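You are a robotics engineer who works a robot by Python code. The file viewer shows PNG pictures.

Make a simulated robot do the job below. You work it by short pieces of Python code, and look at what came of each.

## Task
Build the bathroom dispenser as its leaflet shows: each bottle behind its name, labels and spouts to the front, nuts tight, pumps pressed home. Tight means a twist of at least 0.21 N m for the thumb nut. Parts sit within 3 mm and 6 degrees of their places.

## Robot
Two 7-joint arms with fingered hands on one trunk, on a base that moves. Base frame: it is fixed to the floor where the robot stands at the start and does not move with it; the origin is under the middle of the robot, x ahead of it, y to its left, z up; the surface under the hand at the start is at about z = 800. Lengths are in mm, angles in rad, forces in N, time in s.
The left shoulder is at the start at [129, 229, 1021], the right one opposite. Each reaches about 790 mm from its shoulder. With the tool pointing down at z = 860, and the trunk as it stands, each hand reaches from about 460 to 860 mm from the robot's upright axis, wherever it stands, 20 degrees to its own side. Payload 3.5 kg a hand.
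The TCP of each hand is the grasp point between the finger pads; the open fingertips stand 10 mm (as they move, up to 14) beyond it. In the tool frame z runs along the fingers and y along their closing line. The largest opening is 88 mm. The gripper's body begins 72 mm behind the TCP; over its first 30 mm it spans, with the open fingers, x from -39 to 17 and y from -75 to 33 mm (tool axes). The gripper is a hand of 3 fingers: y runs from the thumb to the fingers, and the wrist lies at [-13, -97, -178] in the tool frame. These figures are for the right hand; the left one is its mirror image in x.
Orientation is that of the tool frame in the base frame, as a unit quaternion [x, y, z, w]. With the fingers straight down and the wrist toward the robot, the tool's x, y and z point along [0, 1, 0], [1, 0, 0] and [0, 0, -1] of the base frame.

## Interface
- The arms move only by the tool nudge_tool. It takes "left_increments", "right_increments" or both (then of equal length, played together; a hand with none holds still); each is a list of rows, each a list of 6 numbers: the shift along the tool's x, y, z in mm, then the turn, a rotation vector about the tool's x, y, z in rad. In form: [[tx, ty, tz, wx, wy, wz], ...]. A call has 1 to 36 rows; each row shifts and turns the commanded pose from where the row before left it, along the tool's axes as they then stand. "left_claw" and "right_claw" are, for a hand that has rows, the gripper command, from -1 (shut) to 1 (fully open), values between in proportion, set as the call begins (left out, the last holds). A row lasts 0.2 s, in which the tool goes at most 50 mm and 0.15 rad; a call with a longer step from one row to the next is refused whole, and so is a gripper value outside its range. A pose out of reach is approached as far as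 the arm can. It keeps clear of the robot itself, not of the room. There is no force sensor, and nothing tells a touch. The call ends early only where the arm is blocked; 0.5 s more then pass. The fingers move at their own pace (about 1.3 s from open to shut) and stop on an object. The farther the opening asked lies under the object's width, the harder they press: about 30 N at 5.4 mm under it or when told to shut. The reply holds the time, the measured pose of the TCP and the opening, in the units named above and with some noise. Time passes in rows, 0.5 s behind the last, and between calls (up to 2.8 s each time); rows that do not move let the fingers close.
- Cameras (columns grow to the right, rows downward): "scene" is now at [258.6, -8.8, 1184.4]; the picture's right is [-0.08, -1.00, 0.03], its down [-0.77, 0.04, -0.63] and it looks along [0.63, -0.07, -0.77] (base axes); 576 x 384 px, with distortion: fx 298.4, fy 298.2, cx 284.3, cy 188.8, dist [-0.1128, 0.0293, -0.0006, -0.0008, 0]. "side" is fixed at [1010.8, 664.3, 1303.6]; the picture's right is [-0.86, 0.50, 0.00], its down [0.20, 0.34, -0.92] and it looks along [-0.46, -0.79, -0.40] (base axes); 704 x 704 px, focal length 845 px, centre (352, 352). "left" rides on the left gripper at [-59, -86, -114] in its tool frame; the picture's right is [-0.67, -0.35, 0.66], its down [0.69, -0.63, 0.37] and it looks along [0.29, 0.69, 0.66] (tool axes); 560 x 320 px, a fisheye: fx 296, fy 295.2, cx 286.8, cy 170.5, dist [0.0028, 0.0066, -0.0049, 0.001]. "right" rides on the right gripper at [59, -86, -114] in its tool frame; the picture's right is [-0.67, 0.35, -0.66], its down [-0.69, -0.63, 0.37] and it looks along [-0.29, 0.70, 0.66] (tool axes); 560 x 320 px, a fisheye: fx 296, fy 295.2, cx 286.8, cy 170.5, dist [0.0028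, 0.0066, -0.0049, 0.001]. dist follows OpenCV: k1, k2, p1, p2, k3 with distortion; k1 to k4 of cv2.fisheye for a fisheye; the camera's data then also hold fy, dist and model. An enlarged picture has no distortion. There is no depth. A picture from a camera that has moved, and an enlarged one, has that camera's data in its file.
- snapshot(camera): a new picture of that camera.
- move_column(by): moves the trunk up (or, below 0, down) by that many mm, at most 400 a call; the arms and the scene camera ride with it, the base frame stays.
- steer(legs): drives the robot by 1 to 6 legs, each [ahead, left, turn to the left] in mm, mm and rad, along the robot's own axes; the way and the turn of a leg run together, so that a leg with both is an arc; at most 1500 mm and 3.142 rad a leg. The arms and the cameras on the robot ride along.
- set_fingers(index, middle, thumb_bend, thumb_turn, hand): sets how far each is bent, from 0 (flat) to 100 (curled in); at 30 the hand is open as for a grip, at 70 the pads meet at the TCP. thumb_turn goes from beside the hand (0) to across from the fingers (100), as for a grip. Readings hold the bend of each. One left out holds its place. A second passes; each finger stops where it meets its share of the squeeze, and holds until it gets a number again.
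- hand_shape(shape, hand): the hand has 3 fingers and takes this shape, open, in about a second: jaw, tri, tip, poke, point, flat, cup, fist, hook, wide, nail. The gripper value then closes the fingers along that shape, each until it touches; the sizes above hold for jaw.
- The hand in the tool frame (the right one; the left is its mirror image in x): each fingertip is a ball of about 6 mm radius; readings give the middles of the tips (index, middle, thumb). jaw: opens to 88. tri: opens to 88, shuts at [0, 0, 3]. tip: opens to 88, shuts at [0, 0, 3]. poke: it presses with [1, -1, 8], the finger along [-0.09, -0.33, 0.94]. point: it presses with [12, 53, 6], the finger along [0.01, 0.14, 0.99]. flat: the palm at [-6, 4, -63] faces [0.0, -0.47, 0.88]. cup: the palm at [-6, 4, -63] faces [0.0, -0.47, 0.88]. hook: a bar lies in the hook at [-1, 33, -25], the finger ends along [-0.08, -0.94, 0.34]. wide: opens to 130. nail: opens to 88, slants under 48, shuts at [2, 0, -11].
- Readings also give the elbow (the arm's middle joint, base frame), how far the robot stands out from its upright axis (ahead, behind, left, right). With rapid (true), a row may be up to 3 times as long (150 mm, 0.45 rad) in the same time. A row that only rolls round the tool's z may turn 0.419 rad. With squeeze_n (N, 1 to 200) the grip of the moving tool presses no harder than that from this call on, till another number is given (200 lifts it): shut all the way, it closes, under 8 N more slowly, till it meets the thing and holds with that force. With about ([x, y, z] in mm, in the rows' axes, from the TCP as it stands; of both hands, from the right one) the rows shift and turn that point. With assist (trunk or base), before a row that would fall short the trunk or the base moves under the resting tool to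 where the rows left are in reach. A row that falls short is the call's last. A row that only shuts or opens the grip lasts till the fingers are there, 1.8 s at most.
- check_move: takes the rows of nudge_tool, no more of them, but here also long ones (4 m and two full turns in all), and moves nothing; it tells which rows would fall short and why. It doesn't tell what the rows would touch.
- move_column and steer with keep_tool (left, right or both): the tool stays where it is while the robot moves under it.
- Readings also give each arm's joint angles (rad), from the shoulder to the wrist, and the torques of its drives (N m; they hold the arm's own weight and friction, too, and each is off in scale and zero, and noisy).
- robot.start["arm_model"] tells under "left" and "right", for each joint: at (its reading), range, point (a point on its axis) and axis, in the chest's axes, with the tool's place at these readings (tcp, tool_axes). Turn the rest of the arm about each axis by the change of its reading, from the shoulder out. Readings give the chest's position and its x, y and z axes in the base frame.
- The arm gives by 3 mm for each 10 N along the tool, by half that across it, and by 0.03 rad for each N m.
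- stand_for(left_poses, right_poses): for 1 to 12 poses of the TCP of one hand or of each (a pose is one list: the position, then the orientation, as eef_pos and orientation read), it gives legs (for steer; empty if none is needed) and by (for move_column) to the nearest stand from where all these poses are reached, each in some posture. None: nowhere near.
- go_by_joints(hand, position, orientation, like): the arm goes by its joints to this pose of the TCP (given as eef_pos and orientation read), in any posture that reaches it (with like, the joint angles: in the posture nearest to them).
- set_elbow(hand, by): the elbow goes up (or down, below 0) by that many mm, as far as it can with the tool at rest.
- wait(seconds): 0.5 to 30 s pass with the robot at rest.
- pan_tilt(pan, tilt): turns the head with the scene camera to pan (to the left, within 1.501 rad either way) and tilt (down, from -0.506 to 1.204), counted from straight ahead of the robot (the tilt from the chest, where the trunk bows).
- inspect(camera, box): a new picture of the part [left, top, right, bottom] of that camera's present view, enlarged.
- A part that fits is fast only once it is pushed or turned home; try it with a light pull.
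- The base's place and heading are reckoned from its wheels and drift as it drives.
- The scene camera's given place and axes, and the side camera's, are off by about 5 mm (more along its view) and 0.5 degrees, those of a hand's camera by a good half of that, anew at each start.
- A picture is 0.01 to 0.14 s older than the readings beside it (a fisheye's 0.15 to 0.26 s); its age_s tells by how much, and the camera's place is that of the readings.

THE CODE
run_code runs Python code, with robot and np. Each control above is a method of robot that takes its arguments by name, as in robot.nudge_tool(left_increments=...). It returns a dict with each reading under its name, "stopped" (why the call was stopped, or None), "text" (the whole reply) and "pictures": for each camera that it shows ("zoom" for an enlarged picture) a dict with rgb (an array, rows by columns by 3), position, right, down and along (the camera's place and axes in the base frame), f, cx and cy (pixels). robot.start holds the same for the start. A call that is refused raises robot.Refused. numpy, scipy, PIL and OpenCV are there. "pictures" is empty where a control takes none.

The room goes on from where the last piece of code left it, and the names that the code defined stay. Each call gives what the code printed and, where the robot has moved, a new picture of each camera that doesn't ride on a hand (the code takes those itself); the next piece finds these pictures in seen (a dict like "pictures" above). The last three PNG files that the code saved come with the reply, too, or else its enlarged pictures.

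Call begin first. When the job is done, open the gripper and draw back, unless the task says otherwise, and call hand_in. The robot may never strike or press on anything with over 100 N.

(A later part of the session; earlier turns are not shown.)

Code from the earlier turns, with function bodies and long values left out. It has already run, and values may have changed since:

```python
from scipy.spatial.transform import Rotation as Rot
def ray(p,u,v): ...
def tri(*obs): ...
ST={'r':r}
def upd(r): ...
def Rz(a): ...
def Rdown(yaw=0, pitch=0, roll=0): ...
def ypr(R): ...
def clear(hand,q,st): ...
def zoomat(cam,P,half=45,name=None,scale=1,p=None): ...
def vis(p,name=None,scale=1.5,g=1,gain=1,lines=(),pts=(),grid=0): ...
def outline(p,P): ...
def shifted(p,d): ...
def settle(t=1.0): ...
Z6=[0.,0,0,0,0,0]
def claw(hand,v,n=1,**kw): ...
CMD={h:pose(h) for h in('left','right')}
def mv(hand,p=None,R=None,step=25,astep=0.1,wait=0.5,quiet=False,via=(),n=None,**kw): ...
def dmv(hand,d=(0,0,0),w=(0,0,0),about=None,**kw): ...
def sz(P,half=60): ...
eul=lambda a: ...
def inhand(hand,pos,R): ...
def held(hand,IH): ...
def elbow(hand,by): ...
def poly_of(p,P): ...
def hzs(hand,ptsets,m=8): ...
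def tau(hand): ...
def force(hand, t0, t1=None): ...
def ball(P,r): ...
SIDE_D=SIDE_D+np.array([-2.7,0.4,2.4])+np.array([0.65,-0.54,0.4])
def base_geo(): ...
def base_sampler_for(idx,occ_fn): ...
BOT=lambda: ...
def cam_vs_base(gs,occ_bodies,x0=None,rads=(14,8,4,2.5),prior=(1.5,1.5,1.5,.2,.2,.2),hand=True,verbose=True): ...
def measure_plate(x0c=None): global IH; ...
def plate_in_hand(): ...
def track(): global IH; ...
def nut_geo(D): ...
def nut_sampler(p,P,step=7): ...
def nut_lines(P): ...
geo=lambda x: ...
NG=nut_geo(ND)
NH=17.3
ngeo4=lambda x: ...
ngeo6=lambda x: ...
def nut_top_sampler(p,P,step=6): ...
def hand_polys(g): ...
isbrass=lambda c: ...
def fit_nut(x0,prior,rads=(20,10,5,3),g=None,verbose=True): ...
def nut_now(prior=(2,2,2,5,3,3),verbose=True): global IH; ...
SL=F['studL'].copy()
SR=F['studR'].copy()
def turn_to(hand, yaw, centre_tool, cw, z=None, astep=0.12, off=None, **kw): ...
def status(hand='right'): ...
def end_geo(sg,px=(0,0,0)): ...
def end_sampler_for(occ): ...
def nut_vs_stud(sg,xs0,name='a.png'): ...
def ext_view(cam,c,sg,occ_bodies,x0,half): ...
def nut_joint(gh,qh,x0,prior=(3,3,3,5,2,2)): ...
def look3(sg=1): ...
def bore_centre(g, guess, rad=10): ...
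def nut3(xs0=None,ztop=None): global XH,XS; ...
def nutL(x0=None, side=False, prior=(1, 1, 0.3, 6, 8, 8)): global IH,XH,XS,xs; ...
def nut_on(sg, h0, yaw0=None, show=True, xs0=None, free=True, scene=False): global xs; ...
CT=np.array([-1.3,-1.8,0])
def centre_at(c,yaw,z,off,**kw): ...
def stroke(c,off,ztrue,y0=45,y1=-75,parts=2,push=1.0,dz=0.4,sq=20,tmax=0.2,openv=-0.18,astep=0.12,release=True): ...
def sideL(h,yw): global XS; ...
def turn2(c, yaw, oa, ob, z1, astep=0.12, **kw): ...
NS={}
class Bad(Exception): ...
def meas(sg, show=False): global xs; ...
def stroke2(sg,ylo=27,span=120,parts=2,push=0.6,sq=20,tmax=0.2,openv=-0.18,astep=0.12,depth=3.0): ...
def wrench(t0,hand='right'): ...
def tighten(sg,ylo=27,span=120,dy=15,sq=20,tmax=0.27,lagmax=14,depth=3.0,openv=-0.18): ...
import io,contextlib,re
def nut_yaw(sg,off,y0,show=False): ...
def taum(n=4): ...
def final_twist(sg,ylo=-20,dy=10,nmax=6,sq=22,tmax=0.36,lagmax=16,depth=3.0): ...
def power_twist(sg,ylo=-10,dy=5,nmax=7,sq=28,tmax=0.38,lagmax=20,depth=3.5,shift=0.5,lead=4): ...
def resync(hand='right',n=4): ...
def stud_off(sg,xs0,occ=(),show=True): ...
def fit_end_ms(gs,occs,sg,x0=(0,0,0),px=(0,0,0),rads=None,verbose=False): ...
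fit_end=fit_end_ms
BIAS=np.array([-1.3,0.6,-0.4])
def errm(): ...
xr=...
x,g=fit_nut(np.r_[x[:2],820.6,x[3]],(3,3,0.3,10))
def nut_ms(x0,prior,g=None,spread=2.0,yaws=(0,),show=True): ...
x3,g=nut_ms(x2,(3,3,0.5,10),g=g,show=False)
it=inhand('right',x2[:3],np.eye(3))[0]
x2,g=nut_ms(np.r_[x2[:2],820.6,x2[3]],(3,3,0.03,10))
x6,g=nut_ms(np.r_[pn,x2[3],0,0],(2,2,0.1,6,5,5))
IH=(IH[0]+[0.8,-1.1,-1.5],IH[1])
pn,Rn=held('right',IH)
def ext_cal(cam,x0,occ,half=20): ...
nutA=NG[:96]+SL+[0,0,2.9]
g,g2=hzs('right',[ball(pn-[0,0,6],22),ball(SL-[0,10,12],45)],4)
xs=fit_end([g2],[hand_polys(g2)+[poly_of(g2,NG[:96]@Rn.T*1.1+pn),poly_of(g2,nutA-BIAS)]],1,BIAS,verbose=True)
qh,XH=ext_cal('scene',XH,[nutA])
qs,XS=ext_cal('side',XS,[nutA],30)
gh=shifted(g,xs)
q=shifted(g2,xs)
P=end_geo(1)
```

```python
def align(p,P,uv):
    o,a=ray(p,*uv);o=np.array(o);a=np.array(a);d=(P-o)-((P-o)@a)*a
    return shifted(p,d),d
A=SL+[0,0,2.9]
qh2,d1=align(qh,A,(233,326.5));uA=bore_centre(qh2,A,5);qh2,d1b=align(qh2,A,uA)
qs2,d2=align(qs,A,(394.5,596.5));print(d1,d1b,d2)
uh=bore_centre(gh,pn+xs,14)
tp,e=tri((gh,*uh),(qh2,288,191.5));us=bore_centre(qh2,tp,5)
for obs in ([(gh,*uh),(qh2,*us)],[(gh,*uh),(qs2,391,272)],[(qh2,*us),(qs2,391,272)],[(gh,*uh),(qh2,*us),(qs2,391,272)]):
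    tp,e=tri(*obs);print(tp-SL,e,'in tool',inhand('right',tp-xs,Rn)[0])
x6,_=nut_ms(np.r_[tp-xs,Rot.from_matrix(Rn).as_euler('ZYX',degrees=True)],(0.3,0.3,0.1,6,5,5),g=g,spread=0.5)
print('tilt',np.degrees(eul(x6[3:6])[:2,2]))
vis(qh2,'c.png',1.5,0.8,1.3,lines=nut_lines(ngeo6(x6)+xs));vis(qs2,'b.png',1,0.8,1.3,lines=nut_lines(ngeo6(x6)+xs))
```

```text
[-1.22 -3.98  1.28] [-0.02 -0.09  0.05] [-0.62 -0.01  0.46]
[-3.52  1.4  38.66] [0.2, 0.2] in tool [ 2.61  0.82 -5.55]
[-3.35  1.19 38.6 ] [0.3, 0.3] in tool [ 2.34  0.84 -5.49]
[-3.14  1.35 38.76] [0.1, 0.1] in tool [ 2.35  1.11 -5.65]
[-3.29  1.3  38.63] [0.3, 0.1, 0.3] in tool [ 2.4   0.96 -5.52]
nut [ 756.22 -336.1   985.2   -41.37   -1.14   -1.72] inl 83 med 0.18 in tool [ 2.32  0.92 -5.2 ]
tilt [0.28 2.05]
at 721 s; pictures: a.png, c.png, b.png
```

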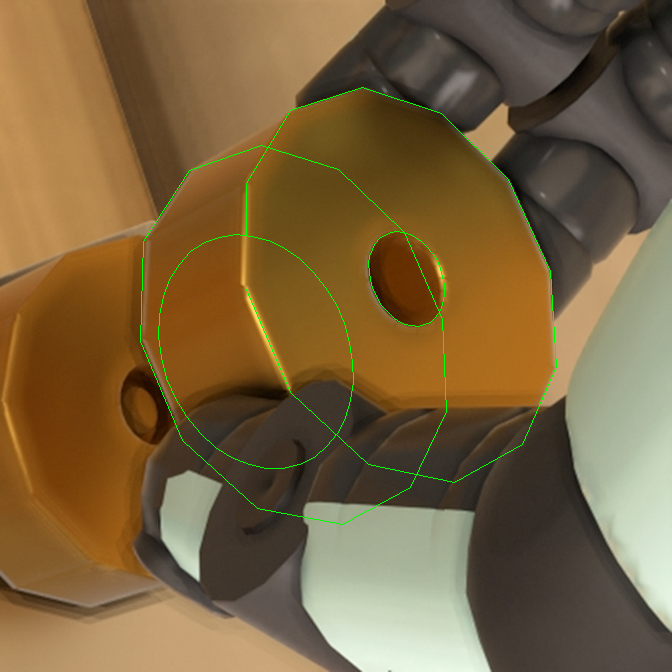

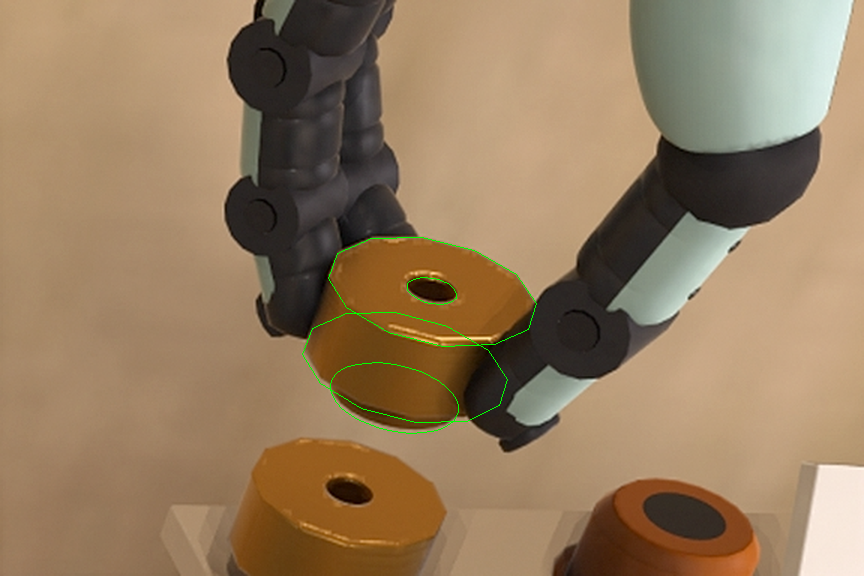

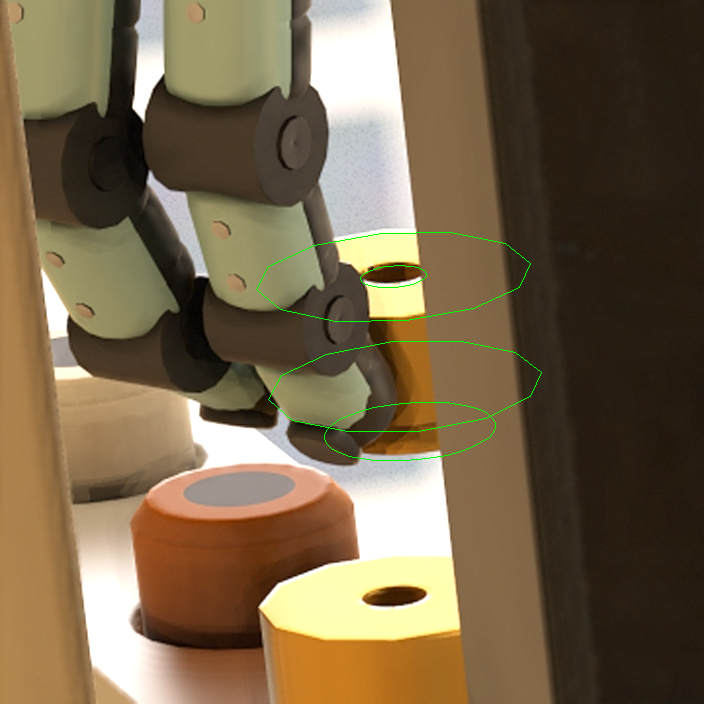

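```python
IH=inhand('right',x6[:3]+[0,0,0.3],eul(x6[3:6]));TZ=-5.5
dmv('right',(0,0,15),wait=0)
mv('right',[765,-440,998],Rdown(25),wait=0);mv('right',[772,-556,995],Rdown(18))
def nutR(show=True):
    global IH,xr
    pn,Rn=held('right',IH)
    g,g2=hzs('right',[ball(pn-[0,0,6],22),ball(SR+[0,10,-12]-xr,42)],4)
    with contextlib.redirect_stdout(io.StringIO()):
        x,_=nut_ms(np.r_[pn[:2],CMD['right'][0][2]-TZ,Rot.from_matrix(Rn).as_euler('ZYX',degrees=True)],(2,2,0.02,6,5,5),g=g,spread=1,show=False)
    R=eul(x[3:6]);IH=inhand('right',x[:3],R)
    pred=errm()+BIAS
    xr=fit_end([g2],[hand_polys(g2)+[poly_of(g2,ngeo6(x)[:96])]],-1,pred,verbose=True)
    bot=x[:3]+xr-R[:,2]*NH-SR
    print('xr-pred',(xr-pred).round(1),'in tool',IH[0].round(2),'tilt',np.degrees(R[:2,2]).round(1),'top',(x[:3]+xr-SR).round(2),'bottom',bot.round(2),'gap',ST['r']['right_finger_gap'])
    if show:
        q=shifted(g2,xr);P=end_geo(-1);vis(q,'a.png',1.4,0.8,1.2,lines=[outline(q,P[:8]),outline(q,P[8:152]),outline(q,P[152:])]+nut_lines(ngeo6(x)+xr))
        vis(g,'b.png',1.0,0.8,1.2,lines=nut_lines(ngeo6(x)))
    return bot,R
xr=errm()+BIAS
pn,Rn=held('right',IH)
dmv('right',SR+[0,0,NH+7]-xr-pn,step=8)
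bot,Rn=nutR()
```

```text
right cmd [ 756.8  -338.52  995.  ] [35.  0.  0.] err [0.7  0.22 1.2 ] [-0.15  0.21 -0.18] gap 18.8 q [ 2.27  1.56 -2.11  1.48  2.36 -0.93  0.06] elb [ 417. -510. 1203.] clr (131, 75, 175)
right cmd [ 765. -440.  998.] [25.  0.  0.] err [-0.8 -0.8 -0.6] [-0.1   0.06 -0.09] gap 18.8 q [ 2.21  1.68 -2.07  1.33  2.38 -1.01  0.02] elb [ 394. -536. 1189.] clr (126, 82, 178)
right cmd [ 772. -556.  995.] [18.  0.  0.] err [ 2.4  3.2 -2.4] [-0.17  0.55 -0.02] gap 18.5 q [ 2.02  1.67 -1.99  0.97  2.6  -1.13 -0.22] elb [ 403. -537. 1174.] clr (120, 89, 183)
right cmd [ 770.76 -562.98  966.99] [18.  0.  0.] err [-0.66 -0.62 -1.79] [-0.33  0.52 -0.02] gap 19.2 q [ 1.93  1.68 -1.97  0.98  2.64 -1.06 -0.29] elb [ 402. -543. 1164.] clr (97, 73, 208)
fit [-0.5  -0.48 -1.16] inl 107
xr-pred [ 1.5 -0.5  1. ] in tool [ 0.57  2.38 -3.22] tilt [-0.6  1.9] top [ 0.34 -5.5  23.66] bottom [ 0.51 -6.07  6.38] gap 19.2
at 727 s; pictures: scene, side, a.png, b.png
```

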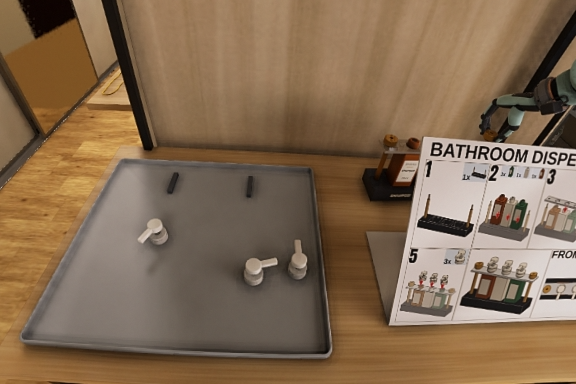

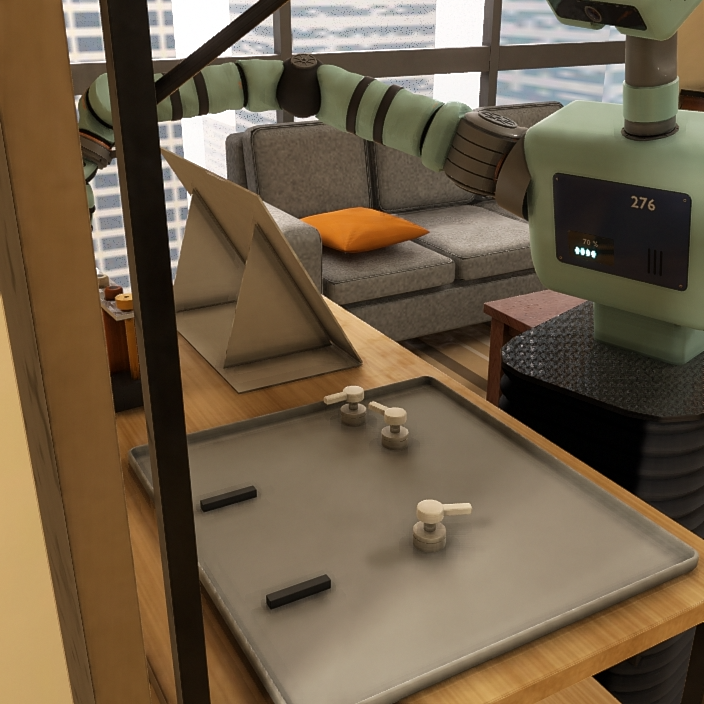

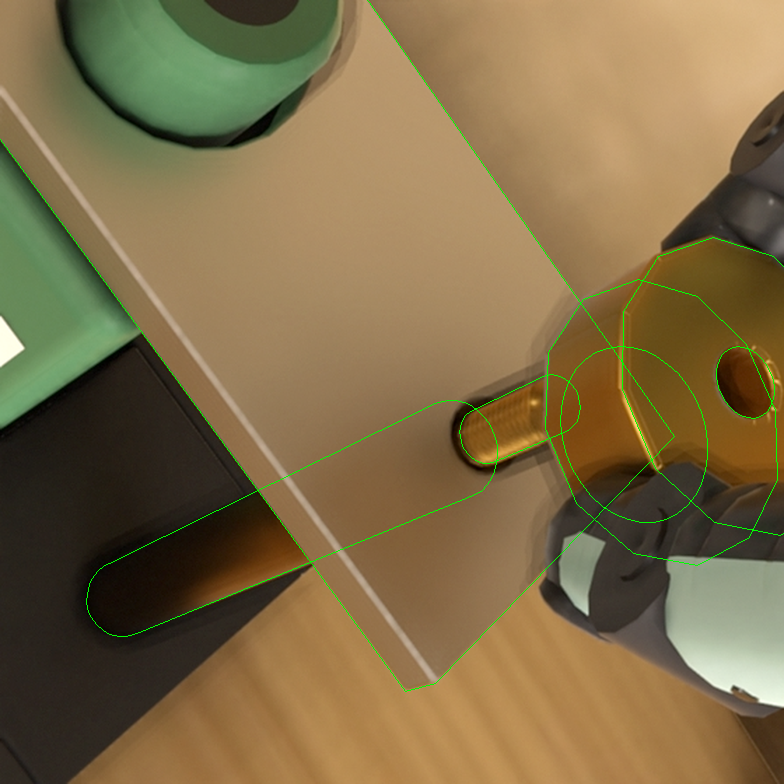

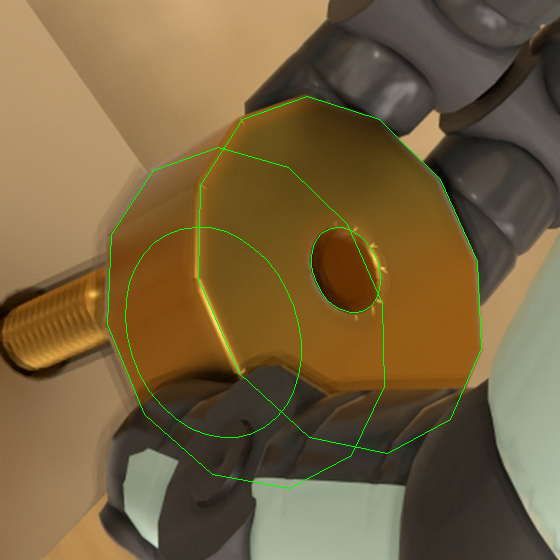

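```python
def nutR(show=True):
    global IH,xr
    pn,Rn=held('right',IH)
    g,g2=hzs('right',[ball(pn-[0,0,6],22),ball(SR+[0,10,-12]-xr,42)],4)
    with contextlib.redirect_stdout(io.StringIO()):
        x,_=nut_ms(np.r_[pn,Rot.from_matrix(Rn).as_euler('ZYX',degrees=True)],(2,2,1,6,5,5),g=g,spread=1,show=False)
    xf=x.copy();o=np.array(g['position']);zt=CMD['right'][0][2]-TZ
    x[:3]=o+(x[:3]-o)*(zt-o[2])/(x[2]-o[2])
    R=eul(x[3:6]);IH=inhand('right',x[:3],R)
    pred=errm()+BIAS
    xr=fit_end([g2],[hand_polys(g2)+[poly_of(g2,ngeo6(xf)[:96])]],-1,pred,verbose=False)
    bot=x[:3]+xr-R[:,2]*NH-SR
    print('xr',xr.round(1),'-pred',(xr-pred).round(1),'in tool',IH[0].round(2),'free z %.1f'%(CMD['right'][0][2]-xf[2]),'tilt',np.degrees(R[:2,2]).round(1),'top',(x[:3]+xr-SR).round(2),'bottom',bot.round(2),'gap',ST['r']['right_finger_gap'])
    if show:
        q=shifted(g2,xr);P=end_geo(-1);vis(q,'a.png',1.4,0.8,1.2,lines=[outline(q,P[:8]),outline(q,P[8:152]),outline(q,P[152:])]+nut_lines(ngeo6(x)+xr))
        vis(g,'b.png',1.0,0.8,1.2,lines=nut_lines(ngeo6(xf)))
    return bot,R
bot,Rn=nutR(False)
dmv('right',(-bot[0],-bot[1],-(bot[2]-4)),step=3,wait=1)
bot,Rn=nutR(False)
dmv('right',(-bot[0]*0.8,-bot[1]*0.8,-(bot[2]-2)),step=3,wait=1)
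bot,Rn=nutR()
```

```text
xr [-0.5 -0.5 -1.1] -pred [ 1.4 -0.5  1.1] in tool [ 1.74  0.53 -5.5 ] free z -3.2 tilt [-0.6  1.9] top [-1.82 -5.01 26.05] bottom [-1.65 -5.58  8.76] gap 19.2
right cmd [ 772.41 -557.41  962.23] [18.  0.  0.] err [0.49 0.71 0.87] [-0.08  0.48  0.23] gap 18.7 q [ 1.93  1.67 -1.97  0.99  2.63 -1.04 -0.28] elb [ 403. -538. 1163.] clr (95, 74, 210)
xr [ 0.6 -0.   0.1] -pred [ 1.4 -1.3 -0.4] in tool [ 1.37  0.27 -5.5 ] free z -3.2 tilt [-1.   1.9] top [ 0.84  0.64 22.44] bottom [1.13 0.08 5.15] gap 18.7
right cmd [ 771.5  -557.47  959.08] [18.  0.  0.] err [1.1  1.27 1.02] [-0.08  0.48 -0.09] gap 18.8 q [ 1.93  1.68 -1.98  1.01  2.62 -1.02 -0.28] elb [ 399. -542. 1164.] clr (92, 72, 213)
xr [0.2 1.1 0.1] -pred [ 0.4 -0.8 -0.6] in tool [ 1.55  0.17 -5.5 ] free z -3.2 tilt [-1.2  1.4] top [-0.6   1.83 19.25] bottom [-0.24  1.4   1.96] gap 18.8
at 731 s; pictures: scene, side, a.png, b.png
```

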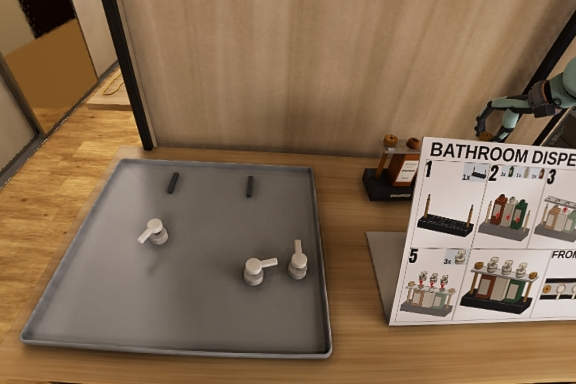

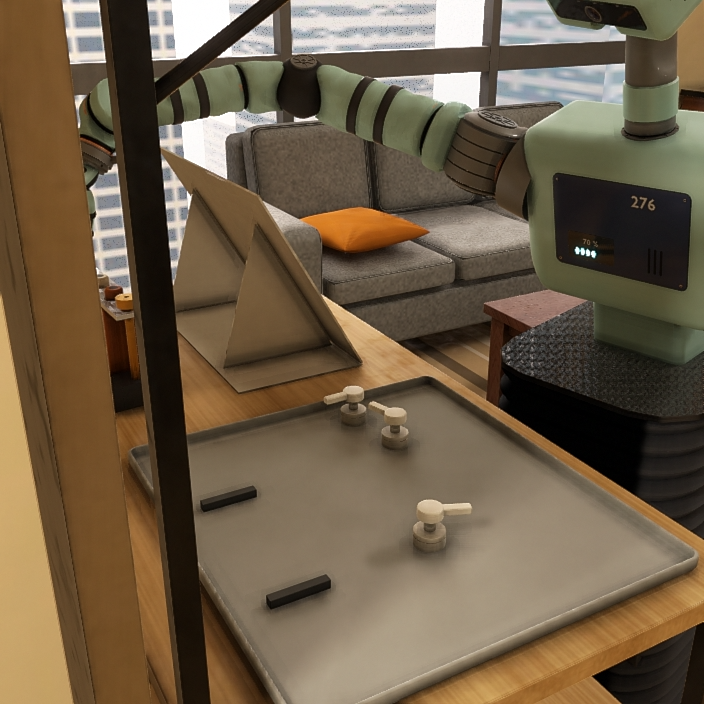

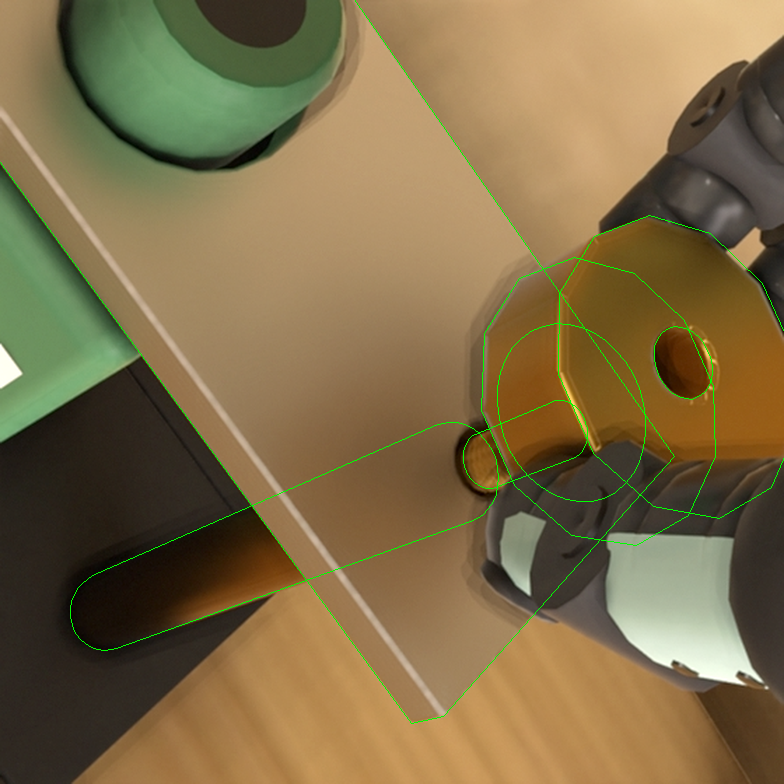

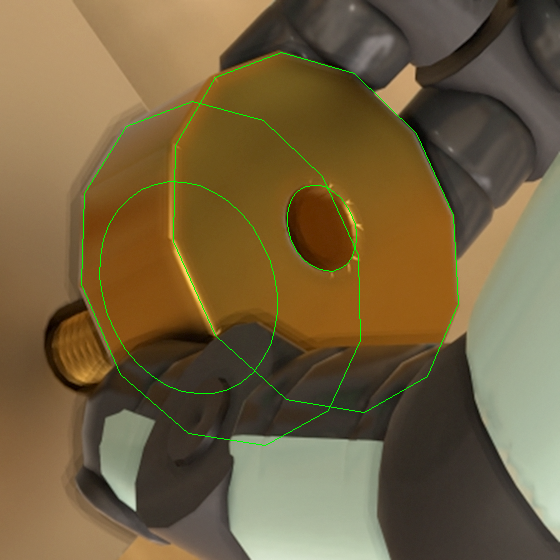

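```python
dmv('right',(0.2,-1.2,-0.6),wait=1,quiet=True);t0=taum(2)
bot,Rn=nutR(False)
for i in range(6):
    c_=np.clip(-bot[:2]*0.6,-0.7,0.7) if np.hypot(*bot[:2])>0.4 else (0,0)
    dmv('right',(c_[0],c_[1],-1.2),wait=0.5,quiet=True);f=force('right',t0);print('z %.1f F'%CMD['right'][0][2],f.round(1))
    bot,Rn=nutR(True)
    if f[2]>4 or np.degrees(np.hypot(*Rn[:2,2]))>7 or bot[2]<-5.5: break
```

```text
xr [-0.1  0.2  0.4] -pred [ 1.3 -1.3  0.2] in tool [ 1.59  0.17 -5.5 ] free z -3.3 tilt [-1.2  1.5] top [-0.77 -0.24 18.98] bottom [-0.4  -0.69  1.69] gap 18.8
z 957.3 F [ 0.2 -0.1 -0.2]
xr [-0.8  0.3  0.2] -pred [-0.2 -0.4  0.1] in tool [ 1.6   0.15 -5.5 ] free z -3.2 tilt [-1.2  1.6] top [-1.2   0.27 17.6 ] bottom [-0.83 -0.2   0.31] gap 18.8
z 956.1 F [ 0.1  0.2 -0.4]
xr [-0.8 -0.3  0.2] -pred [ 0.9 -0.7  0.3] in tool [ 1.53  0.18 -5.5 ] free z -3.0 tilt [-1.1  1.2] top [-0.67 -0.25 16.35] bottom [-0.34 -0.61 -0.94] gap 18.8
z 954.9 F [-0.1  0.1 -0.5]
xr [-0.5 -0.3  0.1] -pred [ 0.9 -1.3 -0.6] in tool [ 1.51  0.15 -5.5 ] free z -3.2 tilt [-1.1  1.4] top [-0.23  0.15 15.08] bottom [ 0.1  -0.27 -2.21] gap 18.8
z 953.7 F [ 0.2  0.2 -0.7]
xr [-0.6 -0.3 -0.1] -pred [1.8 0.5 1.2] in tool [ 1.57  0.17 -5.5 ] free z -4.7 tilt [0.1 1.7] top [-0.32  0.22 13.7 ] bottom [-0.35 -0.3  -3.59] gap 18.8
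z 952.5 F [-1.5 -0.   0. ]
xr [-0.8  0.1 -0.1] -pred [ 0.3 -1.1 -0.3] in tool [ 1.05  0.32 -5.5 ] free z -5.0 tilt [0.6 1.7] top [ 0.05  0.29 12.52] bottom [-0.13 -0.21 -4.77] gap 18.8
z 951.3 F [-1.9 -1.4  0.7]
xr [-0.9  0.4 -0. ] -pred [ 1.4 -2.5  1. ] in tool [ 0.95  0.35 -5.5 ] free z -5.3 tilt [0.4 2.5] top [ 0.01  0.51 11.36] bottom [-0.12 -0.26 -5.92] gap 18.9
at 740 s; pictures: scene, side, a.png, b.png
```

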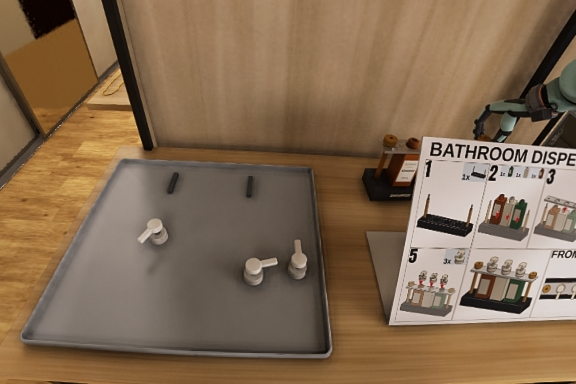

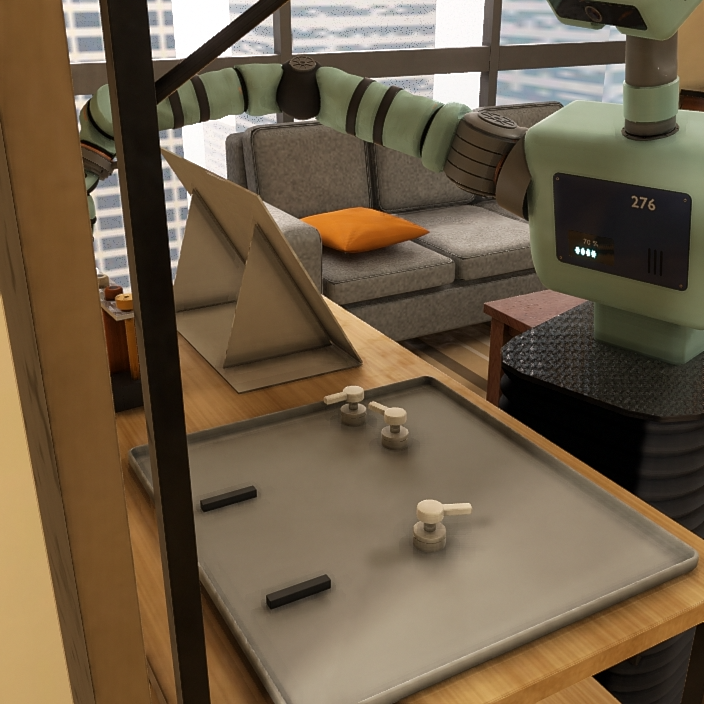

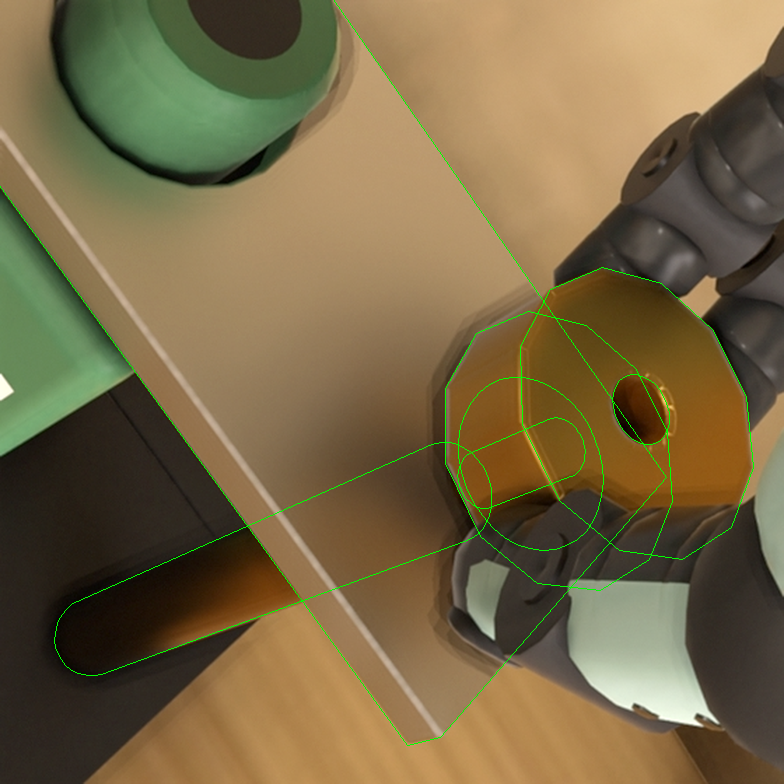

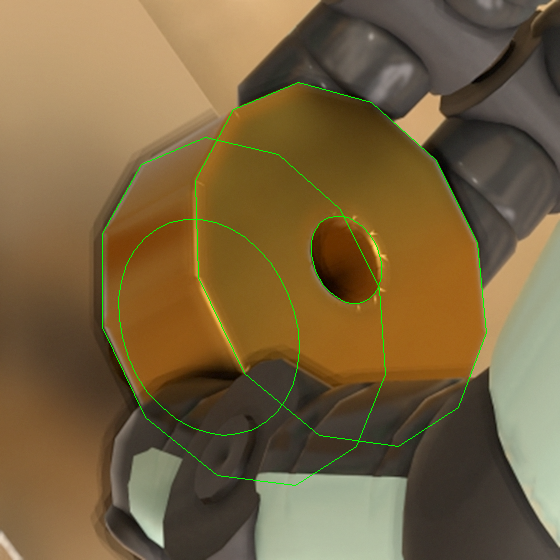

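```python
for i in range(2):
    dmv('right',(0,0,-1.5),wait=0.5,quiet=True);f=force('right',t0);print('z %.1f F'%CMD['right'][0][2],f.round(1))
    if f[2]>4: break
bot,Rn=nutR(False)
nyB=Rot.from_matrix(Rn).as_euler('ZYX',degrees=True)[0]
claw('right',-0.18);settle(1)
NS[-1]=dict(h=6.6,ny=nyB%30,o0=xr.copy(),o1=xr+[-1,0,0.5],bias=np.array([-0.4,-0.3,0.]))
print(meas(-1,True),nyB%30)
```

```text
z 949.8 F [-2.  -1.5  0.7]
z 948.3 F [-4.4 -1.9  0.5]
xr [-0.7 -0.  -0.1] -pred [ 2.3 -1.   0.7] in tool [ 1.36 -0.09 -5.5 ] free z -5.2 tilt [0.1 2.2] top [-0.41  0.35  8.26] bottom [-0.43 -0.33 -9.03] gap 18.9
right gap 36.2 tips [[4.7, 24.0, 2.6], [-10.3, 22.8, 3.4], [-0.1, -25.6, 1.3]] bend [54.0, 55.0, 55.0, 100.0] None
on axis: h 6.39 miss [-0.1  -0.35] | fit [-0.27 -0.27  6.59] yaw 2.1 boss over plate 3.72 xs [ 0.52  1.   -0.3 ]
(array([ 0.52,  1.  , -0.3 ]), np.float64(6.392964551649811), np.float64(2.146197792472739)) 2.6632301972804555
at 744 s; pictures: scene, side, a.png
```

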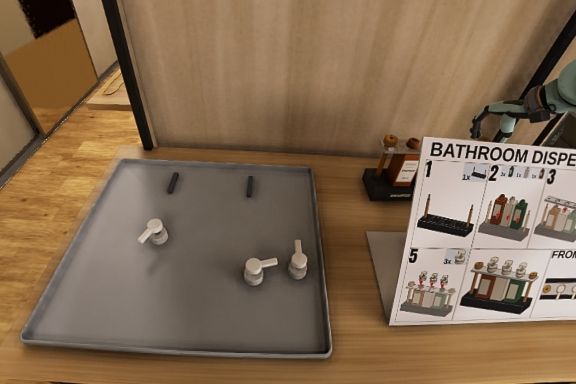

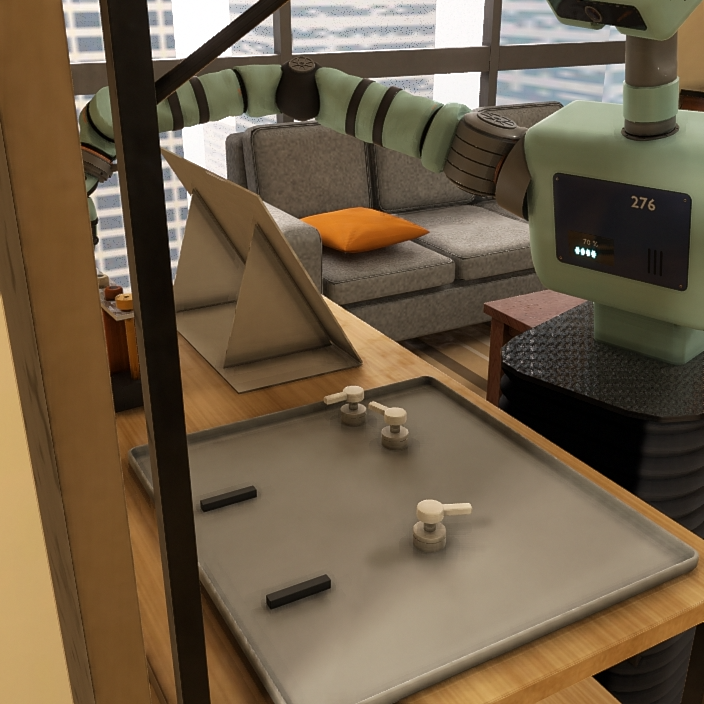

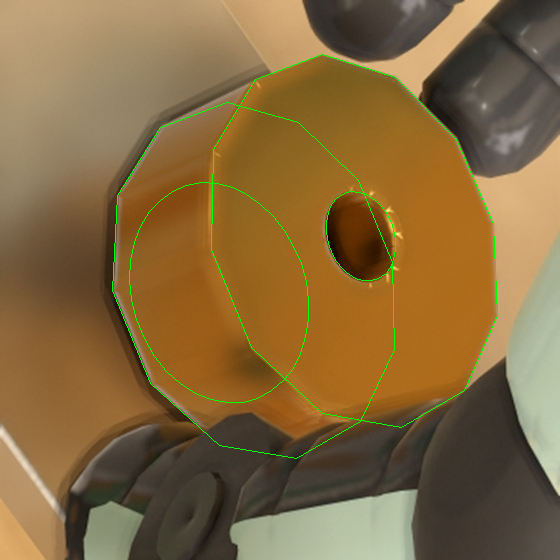

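```python
NS[-1].update(h=6.45,ny=2.2,o0=np.array([0.3,0.7,-0.3]),o1=np.array([-0.7,0.2,0.3]))
TOT=0
for k in range(4):
    if stroke2(-1,ylo=6,span=105,parts=3,tmax=0.3,push=0.6): break
    TOT+=105
print(NS[-1],TOT)
```

```text
on axis: h 6.33 miss [-0.11 -0.36] | fit [-0.24 -0.3   6.49] yaw 2.5 boss over plate 3.65 xs [-0.53  1.12 -0.46]
 grip gap 17.6 [[4.9, 13.2, 3.3], [-8.8, 11.9, 3.3], [0.2, -19.0, 1.9]] tau7 open 0.07 shut 0.04
   ['-17:0.14 g16.9', '-52:0.14 g17.1', '-87:-0.13 g16.0'] elbz 1172.4 clr (102, 227, 203)
numpy/_core/fromnumeric.py:3860: RuntimeWarning: Mean of empty slice.
  return _methods._mean(a, axis=axis, dtype=dtype,
numpy/_core/_methods.py:144: RuntimeWarning: invalid value encountered in scalar divide
  ret = ret.dtype.type(ret / rcount)
on axis: h 5.26 miss [ 0.44 -0.27] | fit [ 0.5  -0.23  5.3 ] yaw 18.2 boss over plate 2.58 xs [-0.85  1.28 -0.53]
on axis: h 6.06 miss [-0.   -0.18] | fit [-0.31 -0.16  6.42] yaw 18.1 boss over plate 3.39 xs [-0.02  0.01  0.86]
 grip gap 17.8 [[6.0, 11.7, 2.8], [-9.9, 12.7, 3.5], [1.7, -18.9, 1.8]] tau7 open 0.10 shut -0.03
   ['-1:-0.03 g15.8', '-36:-0.06 g15.7', '-71:-0.11 g15.7'] elbz 1160.6 clr (89, 204, 216)
on axis: h 6.59 miss [ 0.35 -0.1 ] | fit [ 0.22 -0.59  6.04] yaw 5.6 boss over plate 3.92 xs [-1.13  0.75  0.03]
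on axis: h 5.89 miss [-0.04 -0.16] | fit [-0.55 -0.02  6.46] yaw 6.9 boss over plate 3.21 xs [-1.08  1.11  1.48]
 grip gap 13.8 [[12.5, 5.1, 2.1], [-10.6, 13.4, 4.1], [0.2, -18.0, 2.4]] tau7 open 0.02 shut -0.07
   ['-14:-0.45 g11.0'] elbz 1158.2 clr (80, 107, 225)
{'h': np.float64(6.004670711382505), 'ny': np.float64(5.6437795059522236), 'o0': array([-1.08,  1.11,  1.48]), 'o1': array([-1.13,  0.75,  0.03]), 'bias': array([-0.58, -0.03,  0.08]), 'rej': 0, 'oa': array([-1.11,  0.87,  0.51]), 'y0': np.float64(20.643779505952224)} 210
at 775 s; pictures: scene, side, a.png
```

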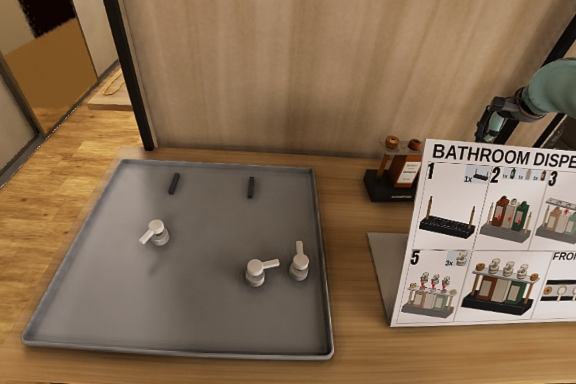

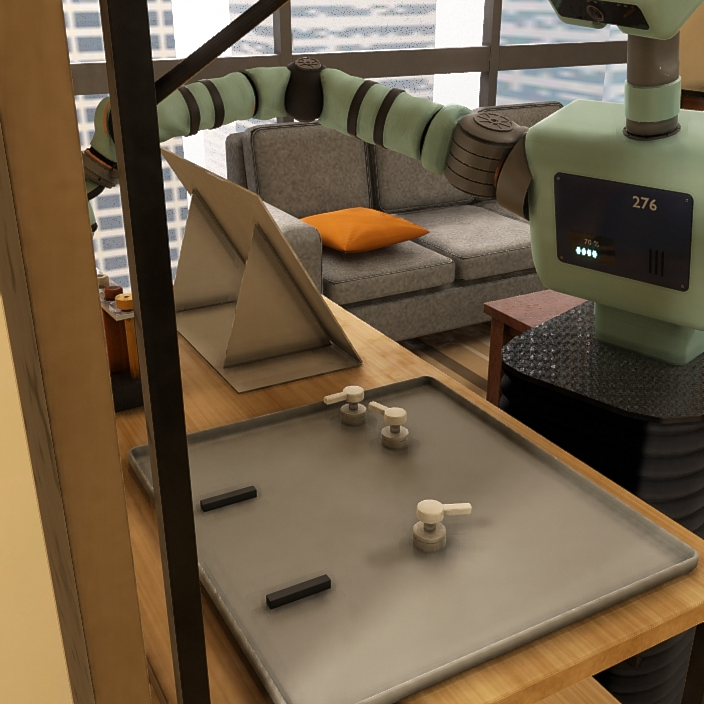

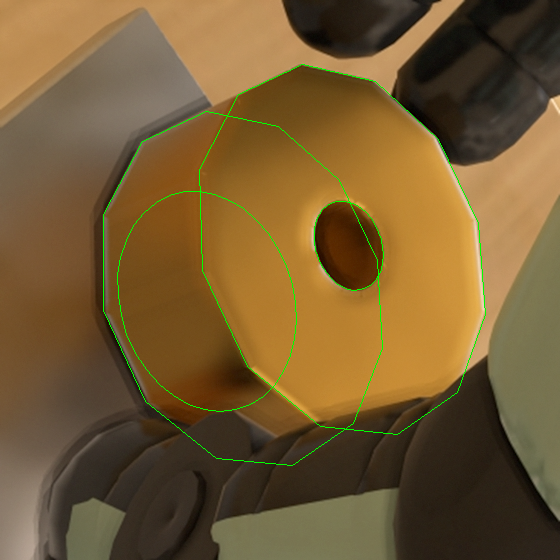

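```python
g=hzs('right',[ball(SR,28)],4)[0];vis(g,'b.png',1.2,0.8,1.2);print(ST['r']['right_fingertips'])
claw('right',-0.18);settle(1);status()
s=NS[-1];s['ny']=(s['ny']-30)%30
o,h_,ny_=meas(-1,True);print(o,h_,ny_,'nut in tool',inhand('right',SR+[0,0,s['h']]-o,np.eye(3))[0])
```

```text
[[7.5, 0.9, 1.2], [-9.3, 13.2, 4.8], [5.7, -11.0, 0.8]]
right gap 37.2 tips [[4.9, 23.6, 3.5], [-9.2, 23.8, 3.0], [0.2, -24.9, 2.6]] bend [53.0, 53.0, 53.0, 100.0] None
cmd [ 775.2  -556.75  947.19] -14.4 err [ 0.7  -0.55  1.61] [0.13 0.39 0.14] q [ 1.74  1.73 -1.68  1.26  1.88 -1.    0.76] elbz 1158.2 clr (82, 106, 223) tau [-0.05  0.22  0.05]
on axis: h 7.28 miss [-1.09 -0.95] | fit [-0.42 -1.73  6.17] yaw 14.2 boss over plate 4.60 xs [-0.45 -1.86  0.68]
  fit rejected [-0.58 -1.27 -1.01] 7.275596857856726
[ 0.12 -0.59  1.69] None None nut in tool [-0.2  -3.36 -2.51]
at 778 s; pictures: scene, side, b.png, a.png
```

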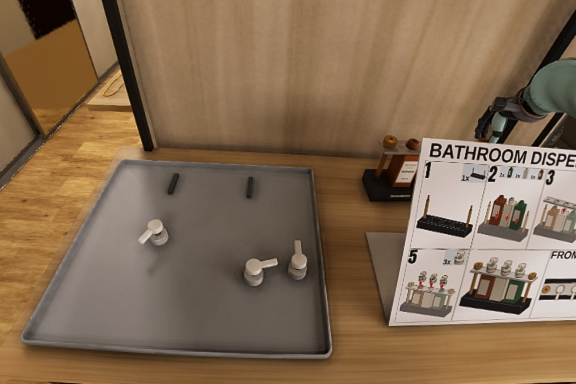

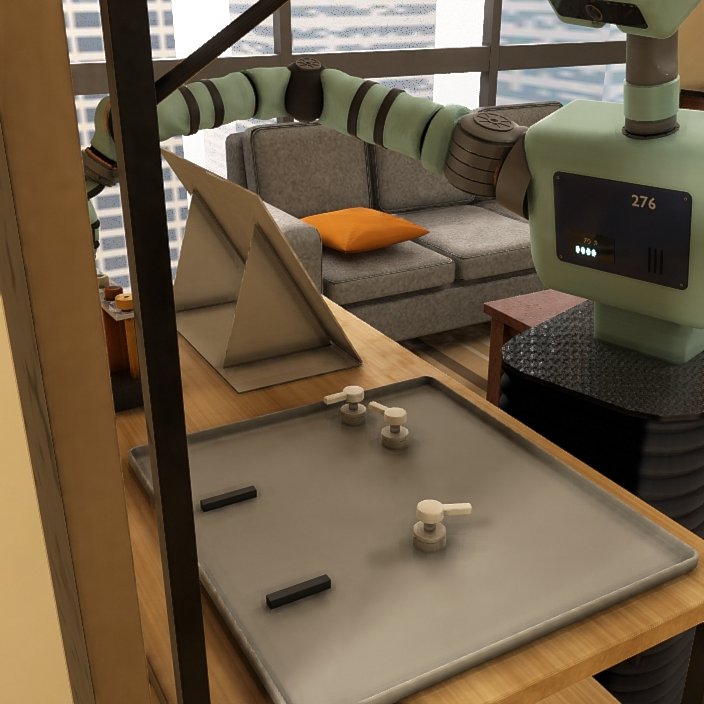

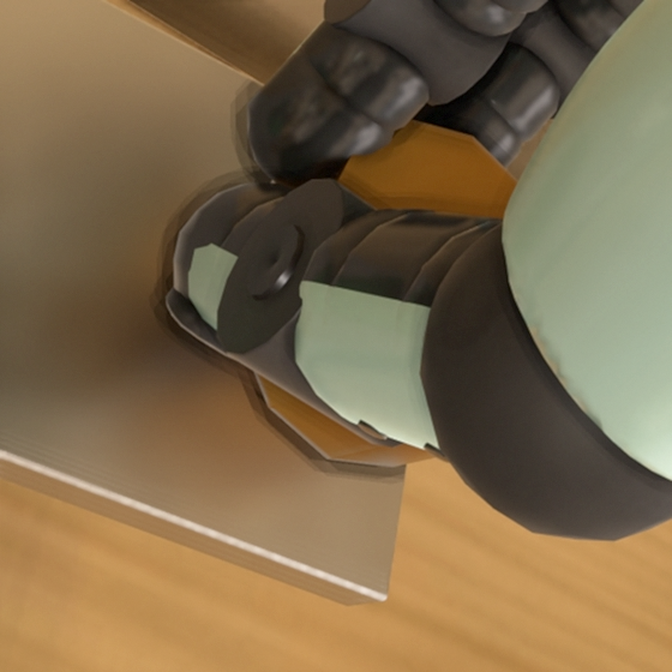

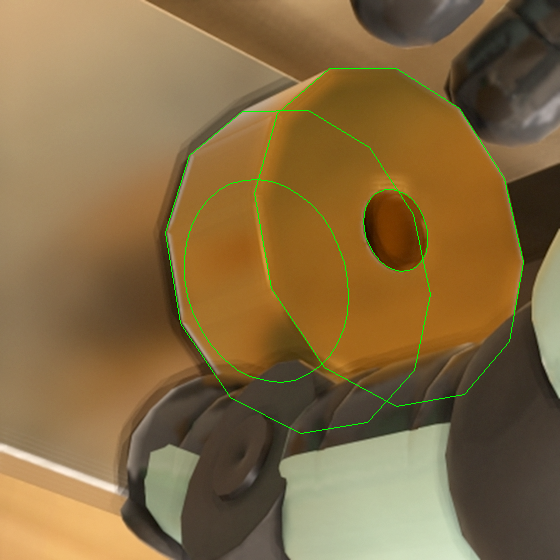

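```python
CT=np.array([-0.7,-1.5,0])
def nut_rel(sg,show=False):
    # offset (true - commanded) from the nut itself; height from the readings
    c=SL if sg>0 else SR; s=NS[sg]
    es=[errm()];settle(0.5);es.append(errm());e=np.mean(es,0)+s['bias']
    top=c+[0,0,s['h']]
    with contextlib.redirect_stdout(io.StringIO()):
        x,g=nut_ms(np.r_[top-e,s['ny']],(2,2,1,10),spread=1.5,yaws=(-8,0,8),show=show)
    o=np.array(g['position']);P=o+(x[:3]-o)*(top[2]-e[2]-o[2])/(x[2]-o[2])
    off=top-P
    if np.abs(off-e).max()>3.5: raise Bad('nut fit %s vs %s'%(off,e))
    return off,x[3]
def grip_nut(sg,y0,zt,sq):
    c=SL if sg>0 else SR; s=NS[sg]
    for att in range(2):
        for k in range(4):
            o,ny=nut_rel(sg);s['ny']=ny%30
            it=inhand('right',c+[0,0,s['h']]-o,np.eye(3))[0];dz=CMD['right'][0][2]+o[2]-zt
            if np.abs(it[:2]-CT[:2]).max()<0.8 and abs(dz)<1.2: break
            centre_at(c,y0,zt,o,quiet=True,wait=0)
        upd(robot.nudge_tool(right_increments=[Z6],right_claw=-1,squeeze_n=sq));settle(0.5)
        tt=np.array(ST['r']['right_fingertips']);ok=tt[0,1]>9.5 and tt[0,0]<8.5 and tt[1,1]>9.5 and tt[1,0]>-13 and abs(tt[2,0])<3
        print(' grip y0 %.0f'%y0,'k',k,'in tool',it.round(1),'gap',ST['r']['right_finger_gap'],tt.tolist(),ok)
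        if ok: return o
        upd(robot.nudge_tool(right_increments=[Z6],right_claw=-0.18));settle(0.5)
    raise Bad('grip')
def stroke3(sg,ylo=6,span=105,parts=3,push=0.4,sq=12,tmax=0.3,depth=3.0):
    c=SL if sg>0 else SR; s=NS[sg]
    y0=ylo+((s['ny']+15-ylo)%30); zt=c[2]+s['h']-depth
    if abs(ypr(CMD['right'][1])[0]-y0)>0.5: turn2(c,y0,s['o1'],s['o0'],zt,astep=0.14)
    s['o0']=grip_nut(sg,y0,zt,sq);g0=ST['r']['right_finger_gap']
    out=[];hit=False;oa=s['o0'];o1=s['o0']+np.clip(s['o1']-s['o0'],-1.2,1.2)
    for i in range(1,parts+1):
        yw=y0-span*i/parts; ob=s['o0']+(o1-s['o0'])*min(1,i/parts*2)
        r=turn2(c,yw,oa,ob,zt-push-span/360*i/parts);oa=ob
        t=tau('right');out.append('%d:%.2f g%.1f'%(yw,t[6],ST['r']['right_finger_gap']))
        if abs(t[6]-0.03)>tmax or r['stopped'] or ST['r']['right_finger_gap']<g0-4.5: hit=True;break
    upd(robot.nudge_tool(right_increments=[Z6],right_claw=-0.18))
    turned=y0-yw;exp=(s['ny']-turned);s['h']-=turned/360;s['ny']=(exp+3)%30
    s['o1'],ny=nut_rel(sg,True);s['ny']=ny%30;lag=(ny-exp+10)%30-10
    print('  ',out,'lag %.1f'%lag,'h %.2f'%s['h'],'clr',clear('right',ST['r']['right_joint angles'],ST['r']))
    s['tot']=s.get('tot',0)+turned-lag
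    return hit or lag>11
s.update(h=5.85,ny=14.2,tot=225,o1=np.array([-0.5,0,1.0]),o0=np.array([-0.5,0.5,1.0]))
elbow('right',50)
for k in range(3):
    if stroke3(-1): break
print(s);print(meas(-1,True))
```

```text
elbow [ 396. -533. 1193.] q [ 2.3   1.65 -2.44  1.24  2.04 -0.81  0.67] err [0.2  0.05 0.31] clr (91, 106, 211) None
 grip y0 29 k 1 in tool [-0.7 -0.9 -2.4] gap 19.9 [[4.8, 14.3, 3.2], [-10.4, 13.2, 3.8], [0.1, -19.7, 1.5]] True
   ['-5:0.09 g19.4', '-40:0.01 g20.8', '-75:0.00 g20.1'] lag 6.8 h 5.56 clr (101, 210, 204)
 grip y0 21 k 0 in tool [-0.1 -1.3 -2.9] gap 21.6 [[4.9, 15.6, 3.3], [-8.8, 13.5, 3.1], [0.7, -19.0, 1.4]] True
   ['-14:0.05 g19.4', '-49:-0.02 g19.6', '-84:-0.01 g18.2'] lag -2.5 h 5.27 clr (101, 222, 203)
 grip y0 33 k 0 in tool [-1.  -2.2 -3. ] gap 20.4 [[4.8, 15.9, 2.7], [-9.3, 14.6, 2.9], [0.3, -18.0, 2.7]] True
   ['-1:0.04 g19.8', '-36:0.07 g19.8', '-71:0.13 g20.4'] lag -1.4 h 4.97 clr (90, 202, 215)
{'h': np.float64(4.974999999999999), 'ny': np.float64(10.238564926522356), 'o0': array([-0.18,  1.37,  0.89]), 'o1': array([-0.32,  0.88,  1.9 ]), 'bias': array([-0.58, -0.03,  0.08]), 'rej': 1, 'oa': array([-1.11,  0.87,  0.51]), 'y0': np.float64(20.643779505952224), 'tot': np.float64(537.1116047400344)}
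on axis: h 6.44 miss [-0.56  0.18] | fit [0.15 0.35 6.18] yaw 19.5 boss over plate 3.77 xs [ 3.28  2.69 -1.56]
  fit rejected [ 3.7   2.41 -3.46] 6.443278585251733
Traceback (most recent call last):
  File "code129", line 48, in <module>
    print(s);print(meas(-1,True))
                   ~~~~^^^^^^^^^
  File "code103", line 12, in meas
    if s['rej']>1: raise Bad('two bad fits')
                   ^^^^^^^^^^^^^^^^^^^^^^^^^
Bad: two bad fits
at 816 s; pictures: scene, side, a.png
```

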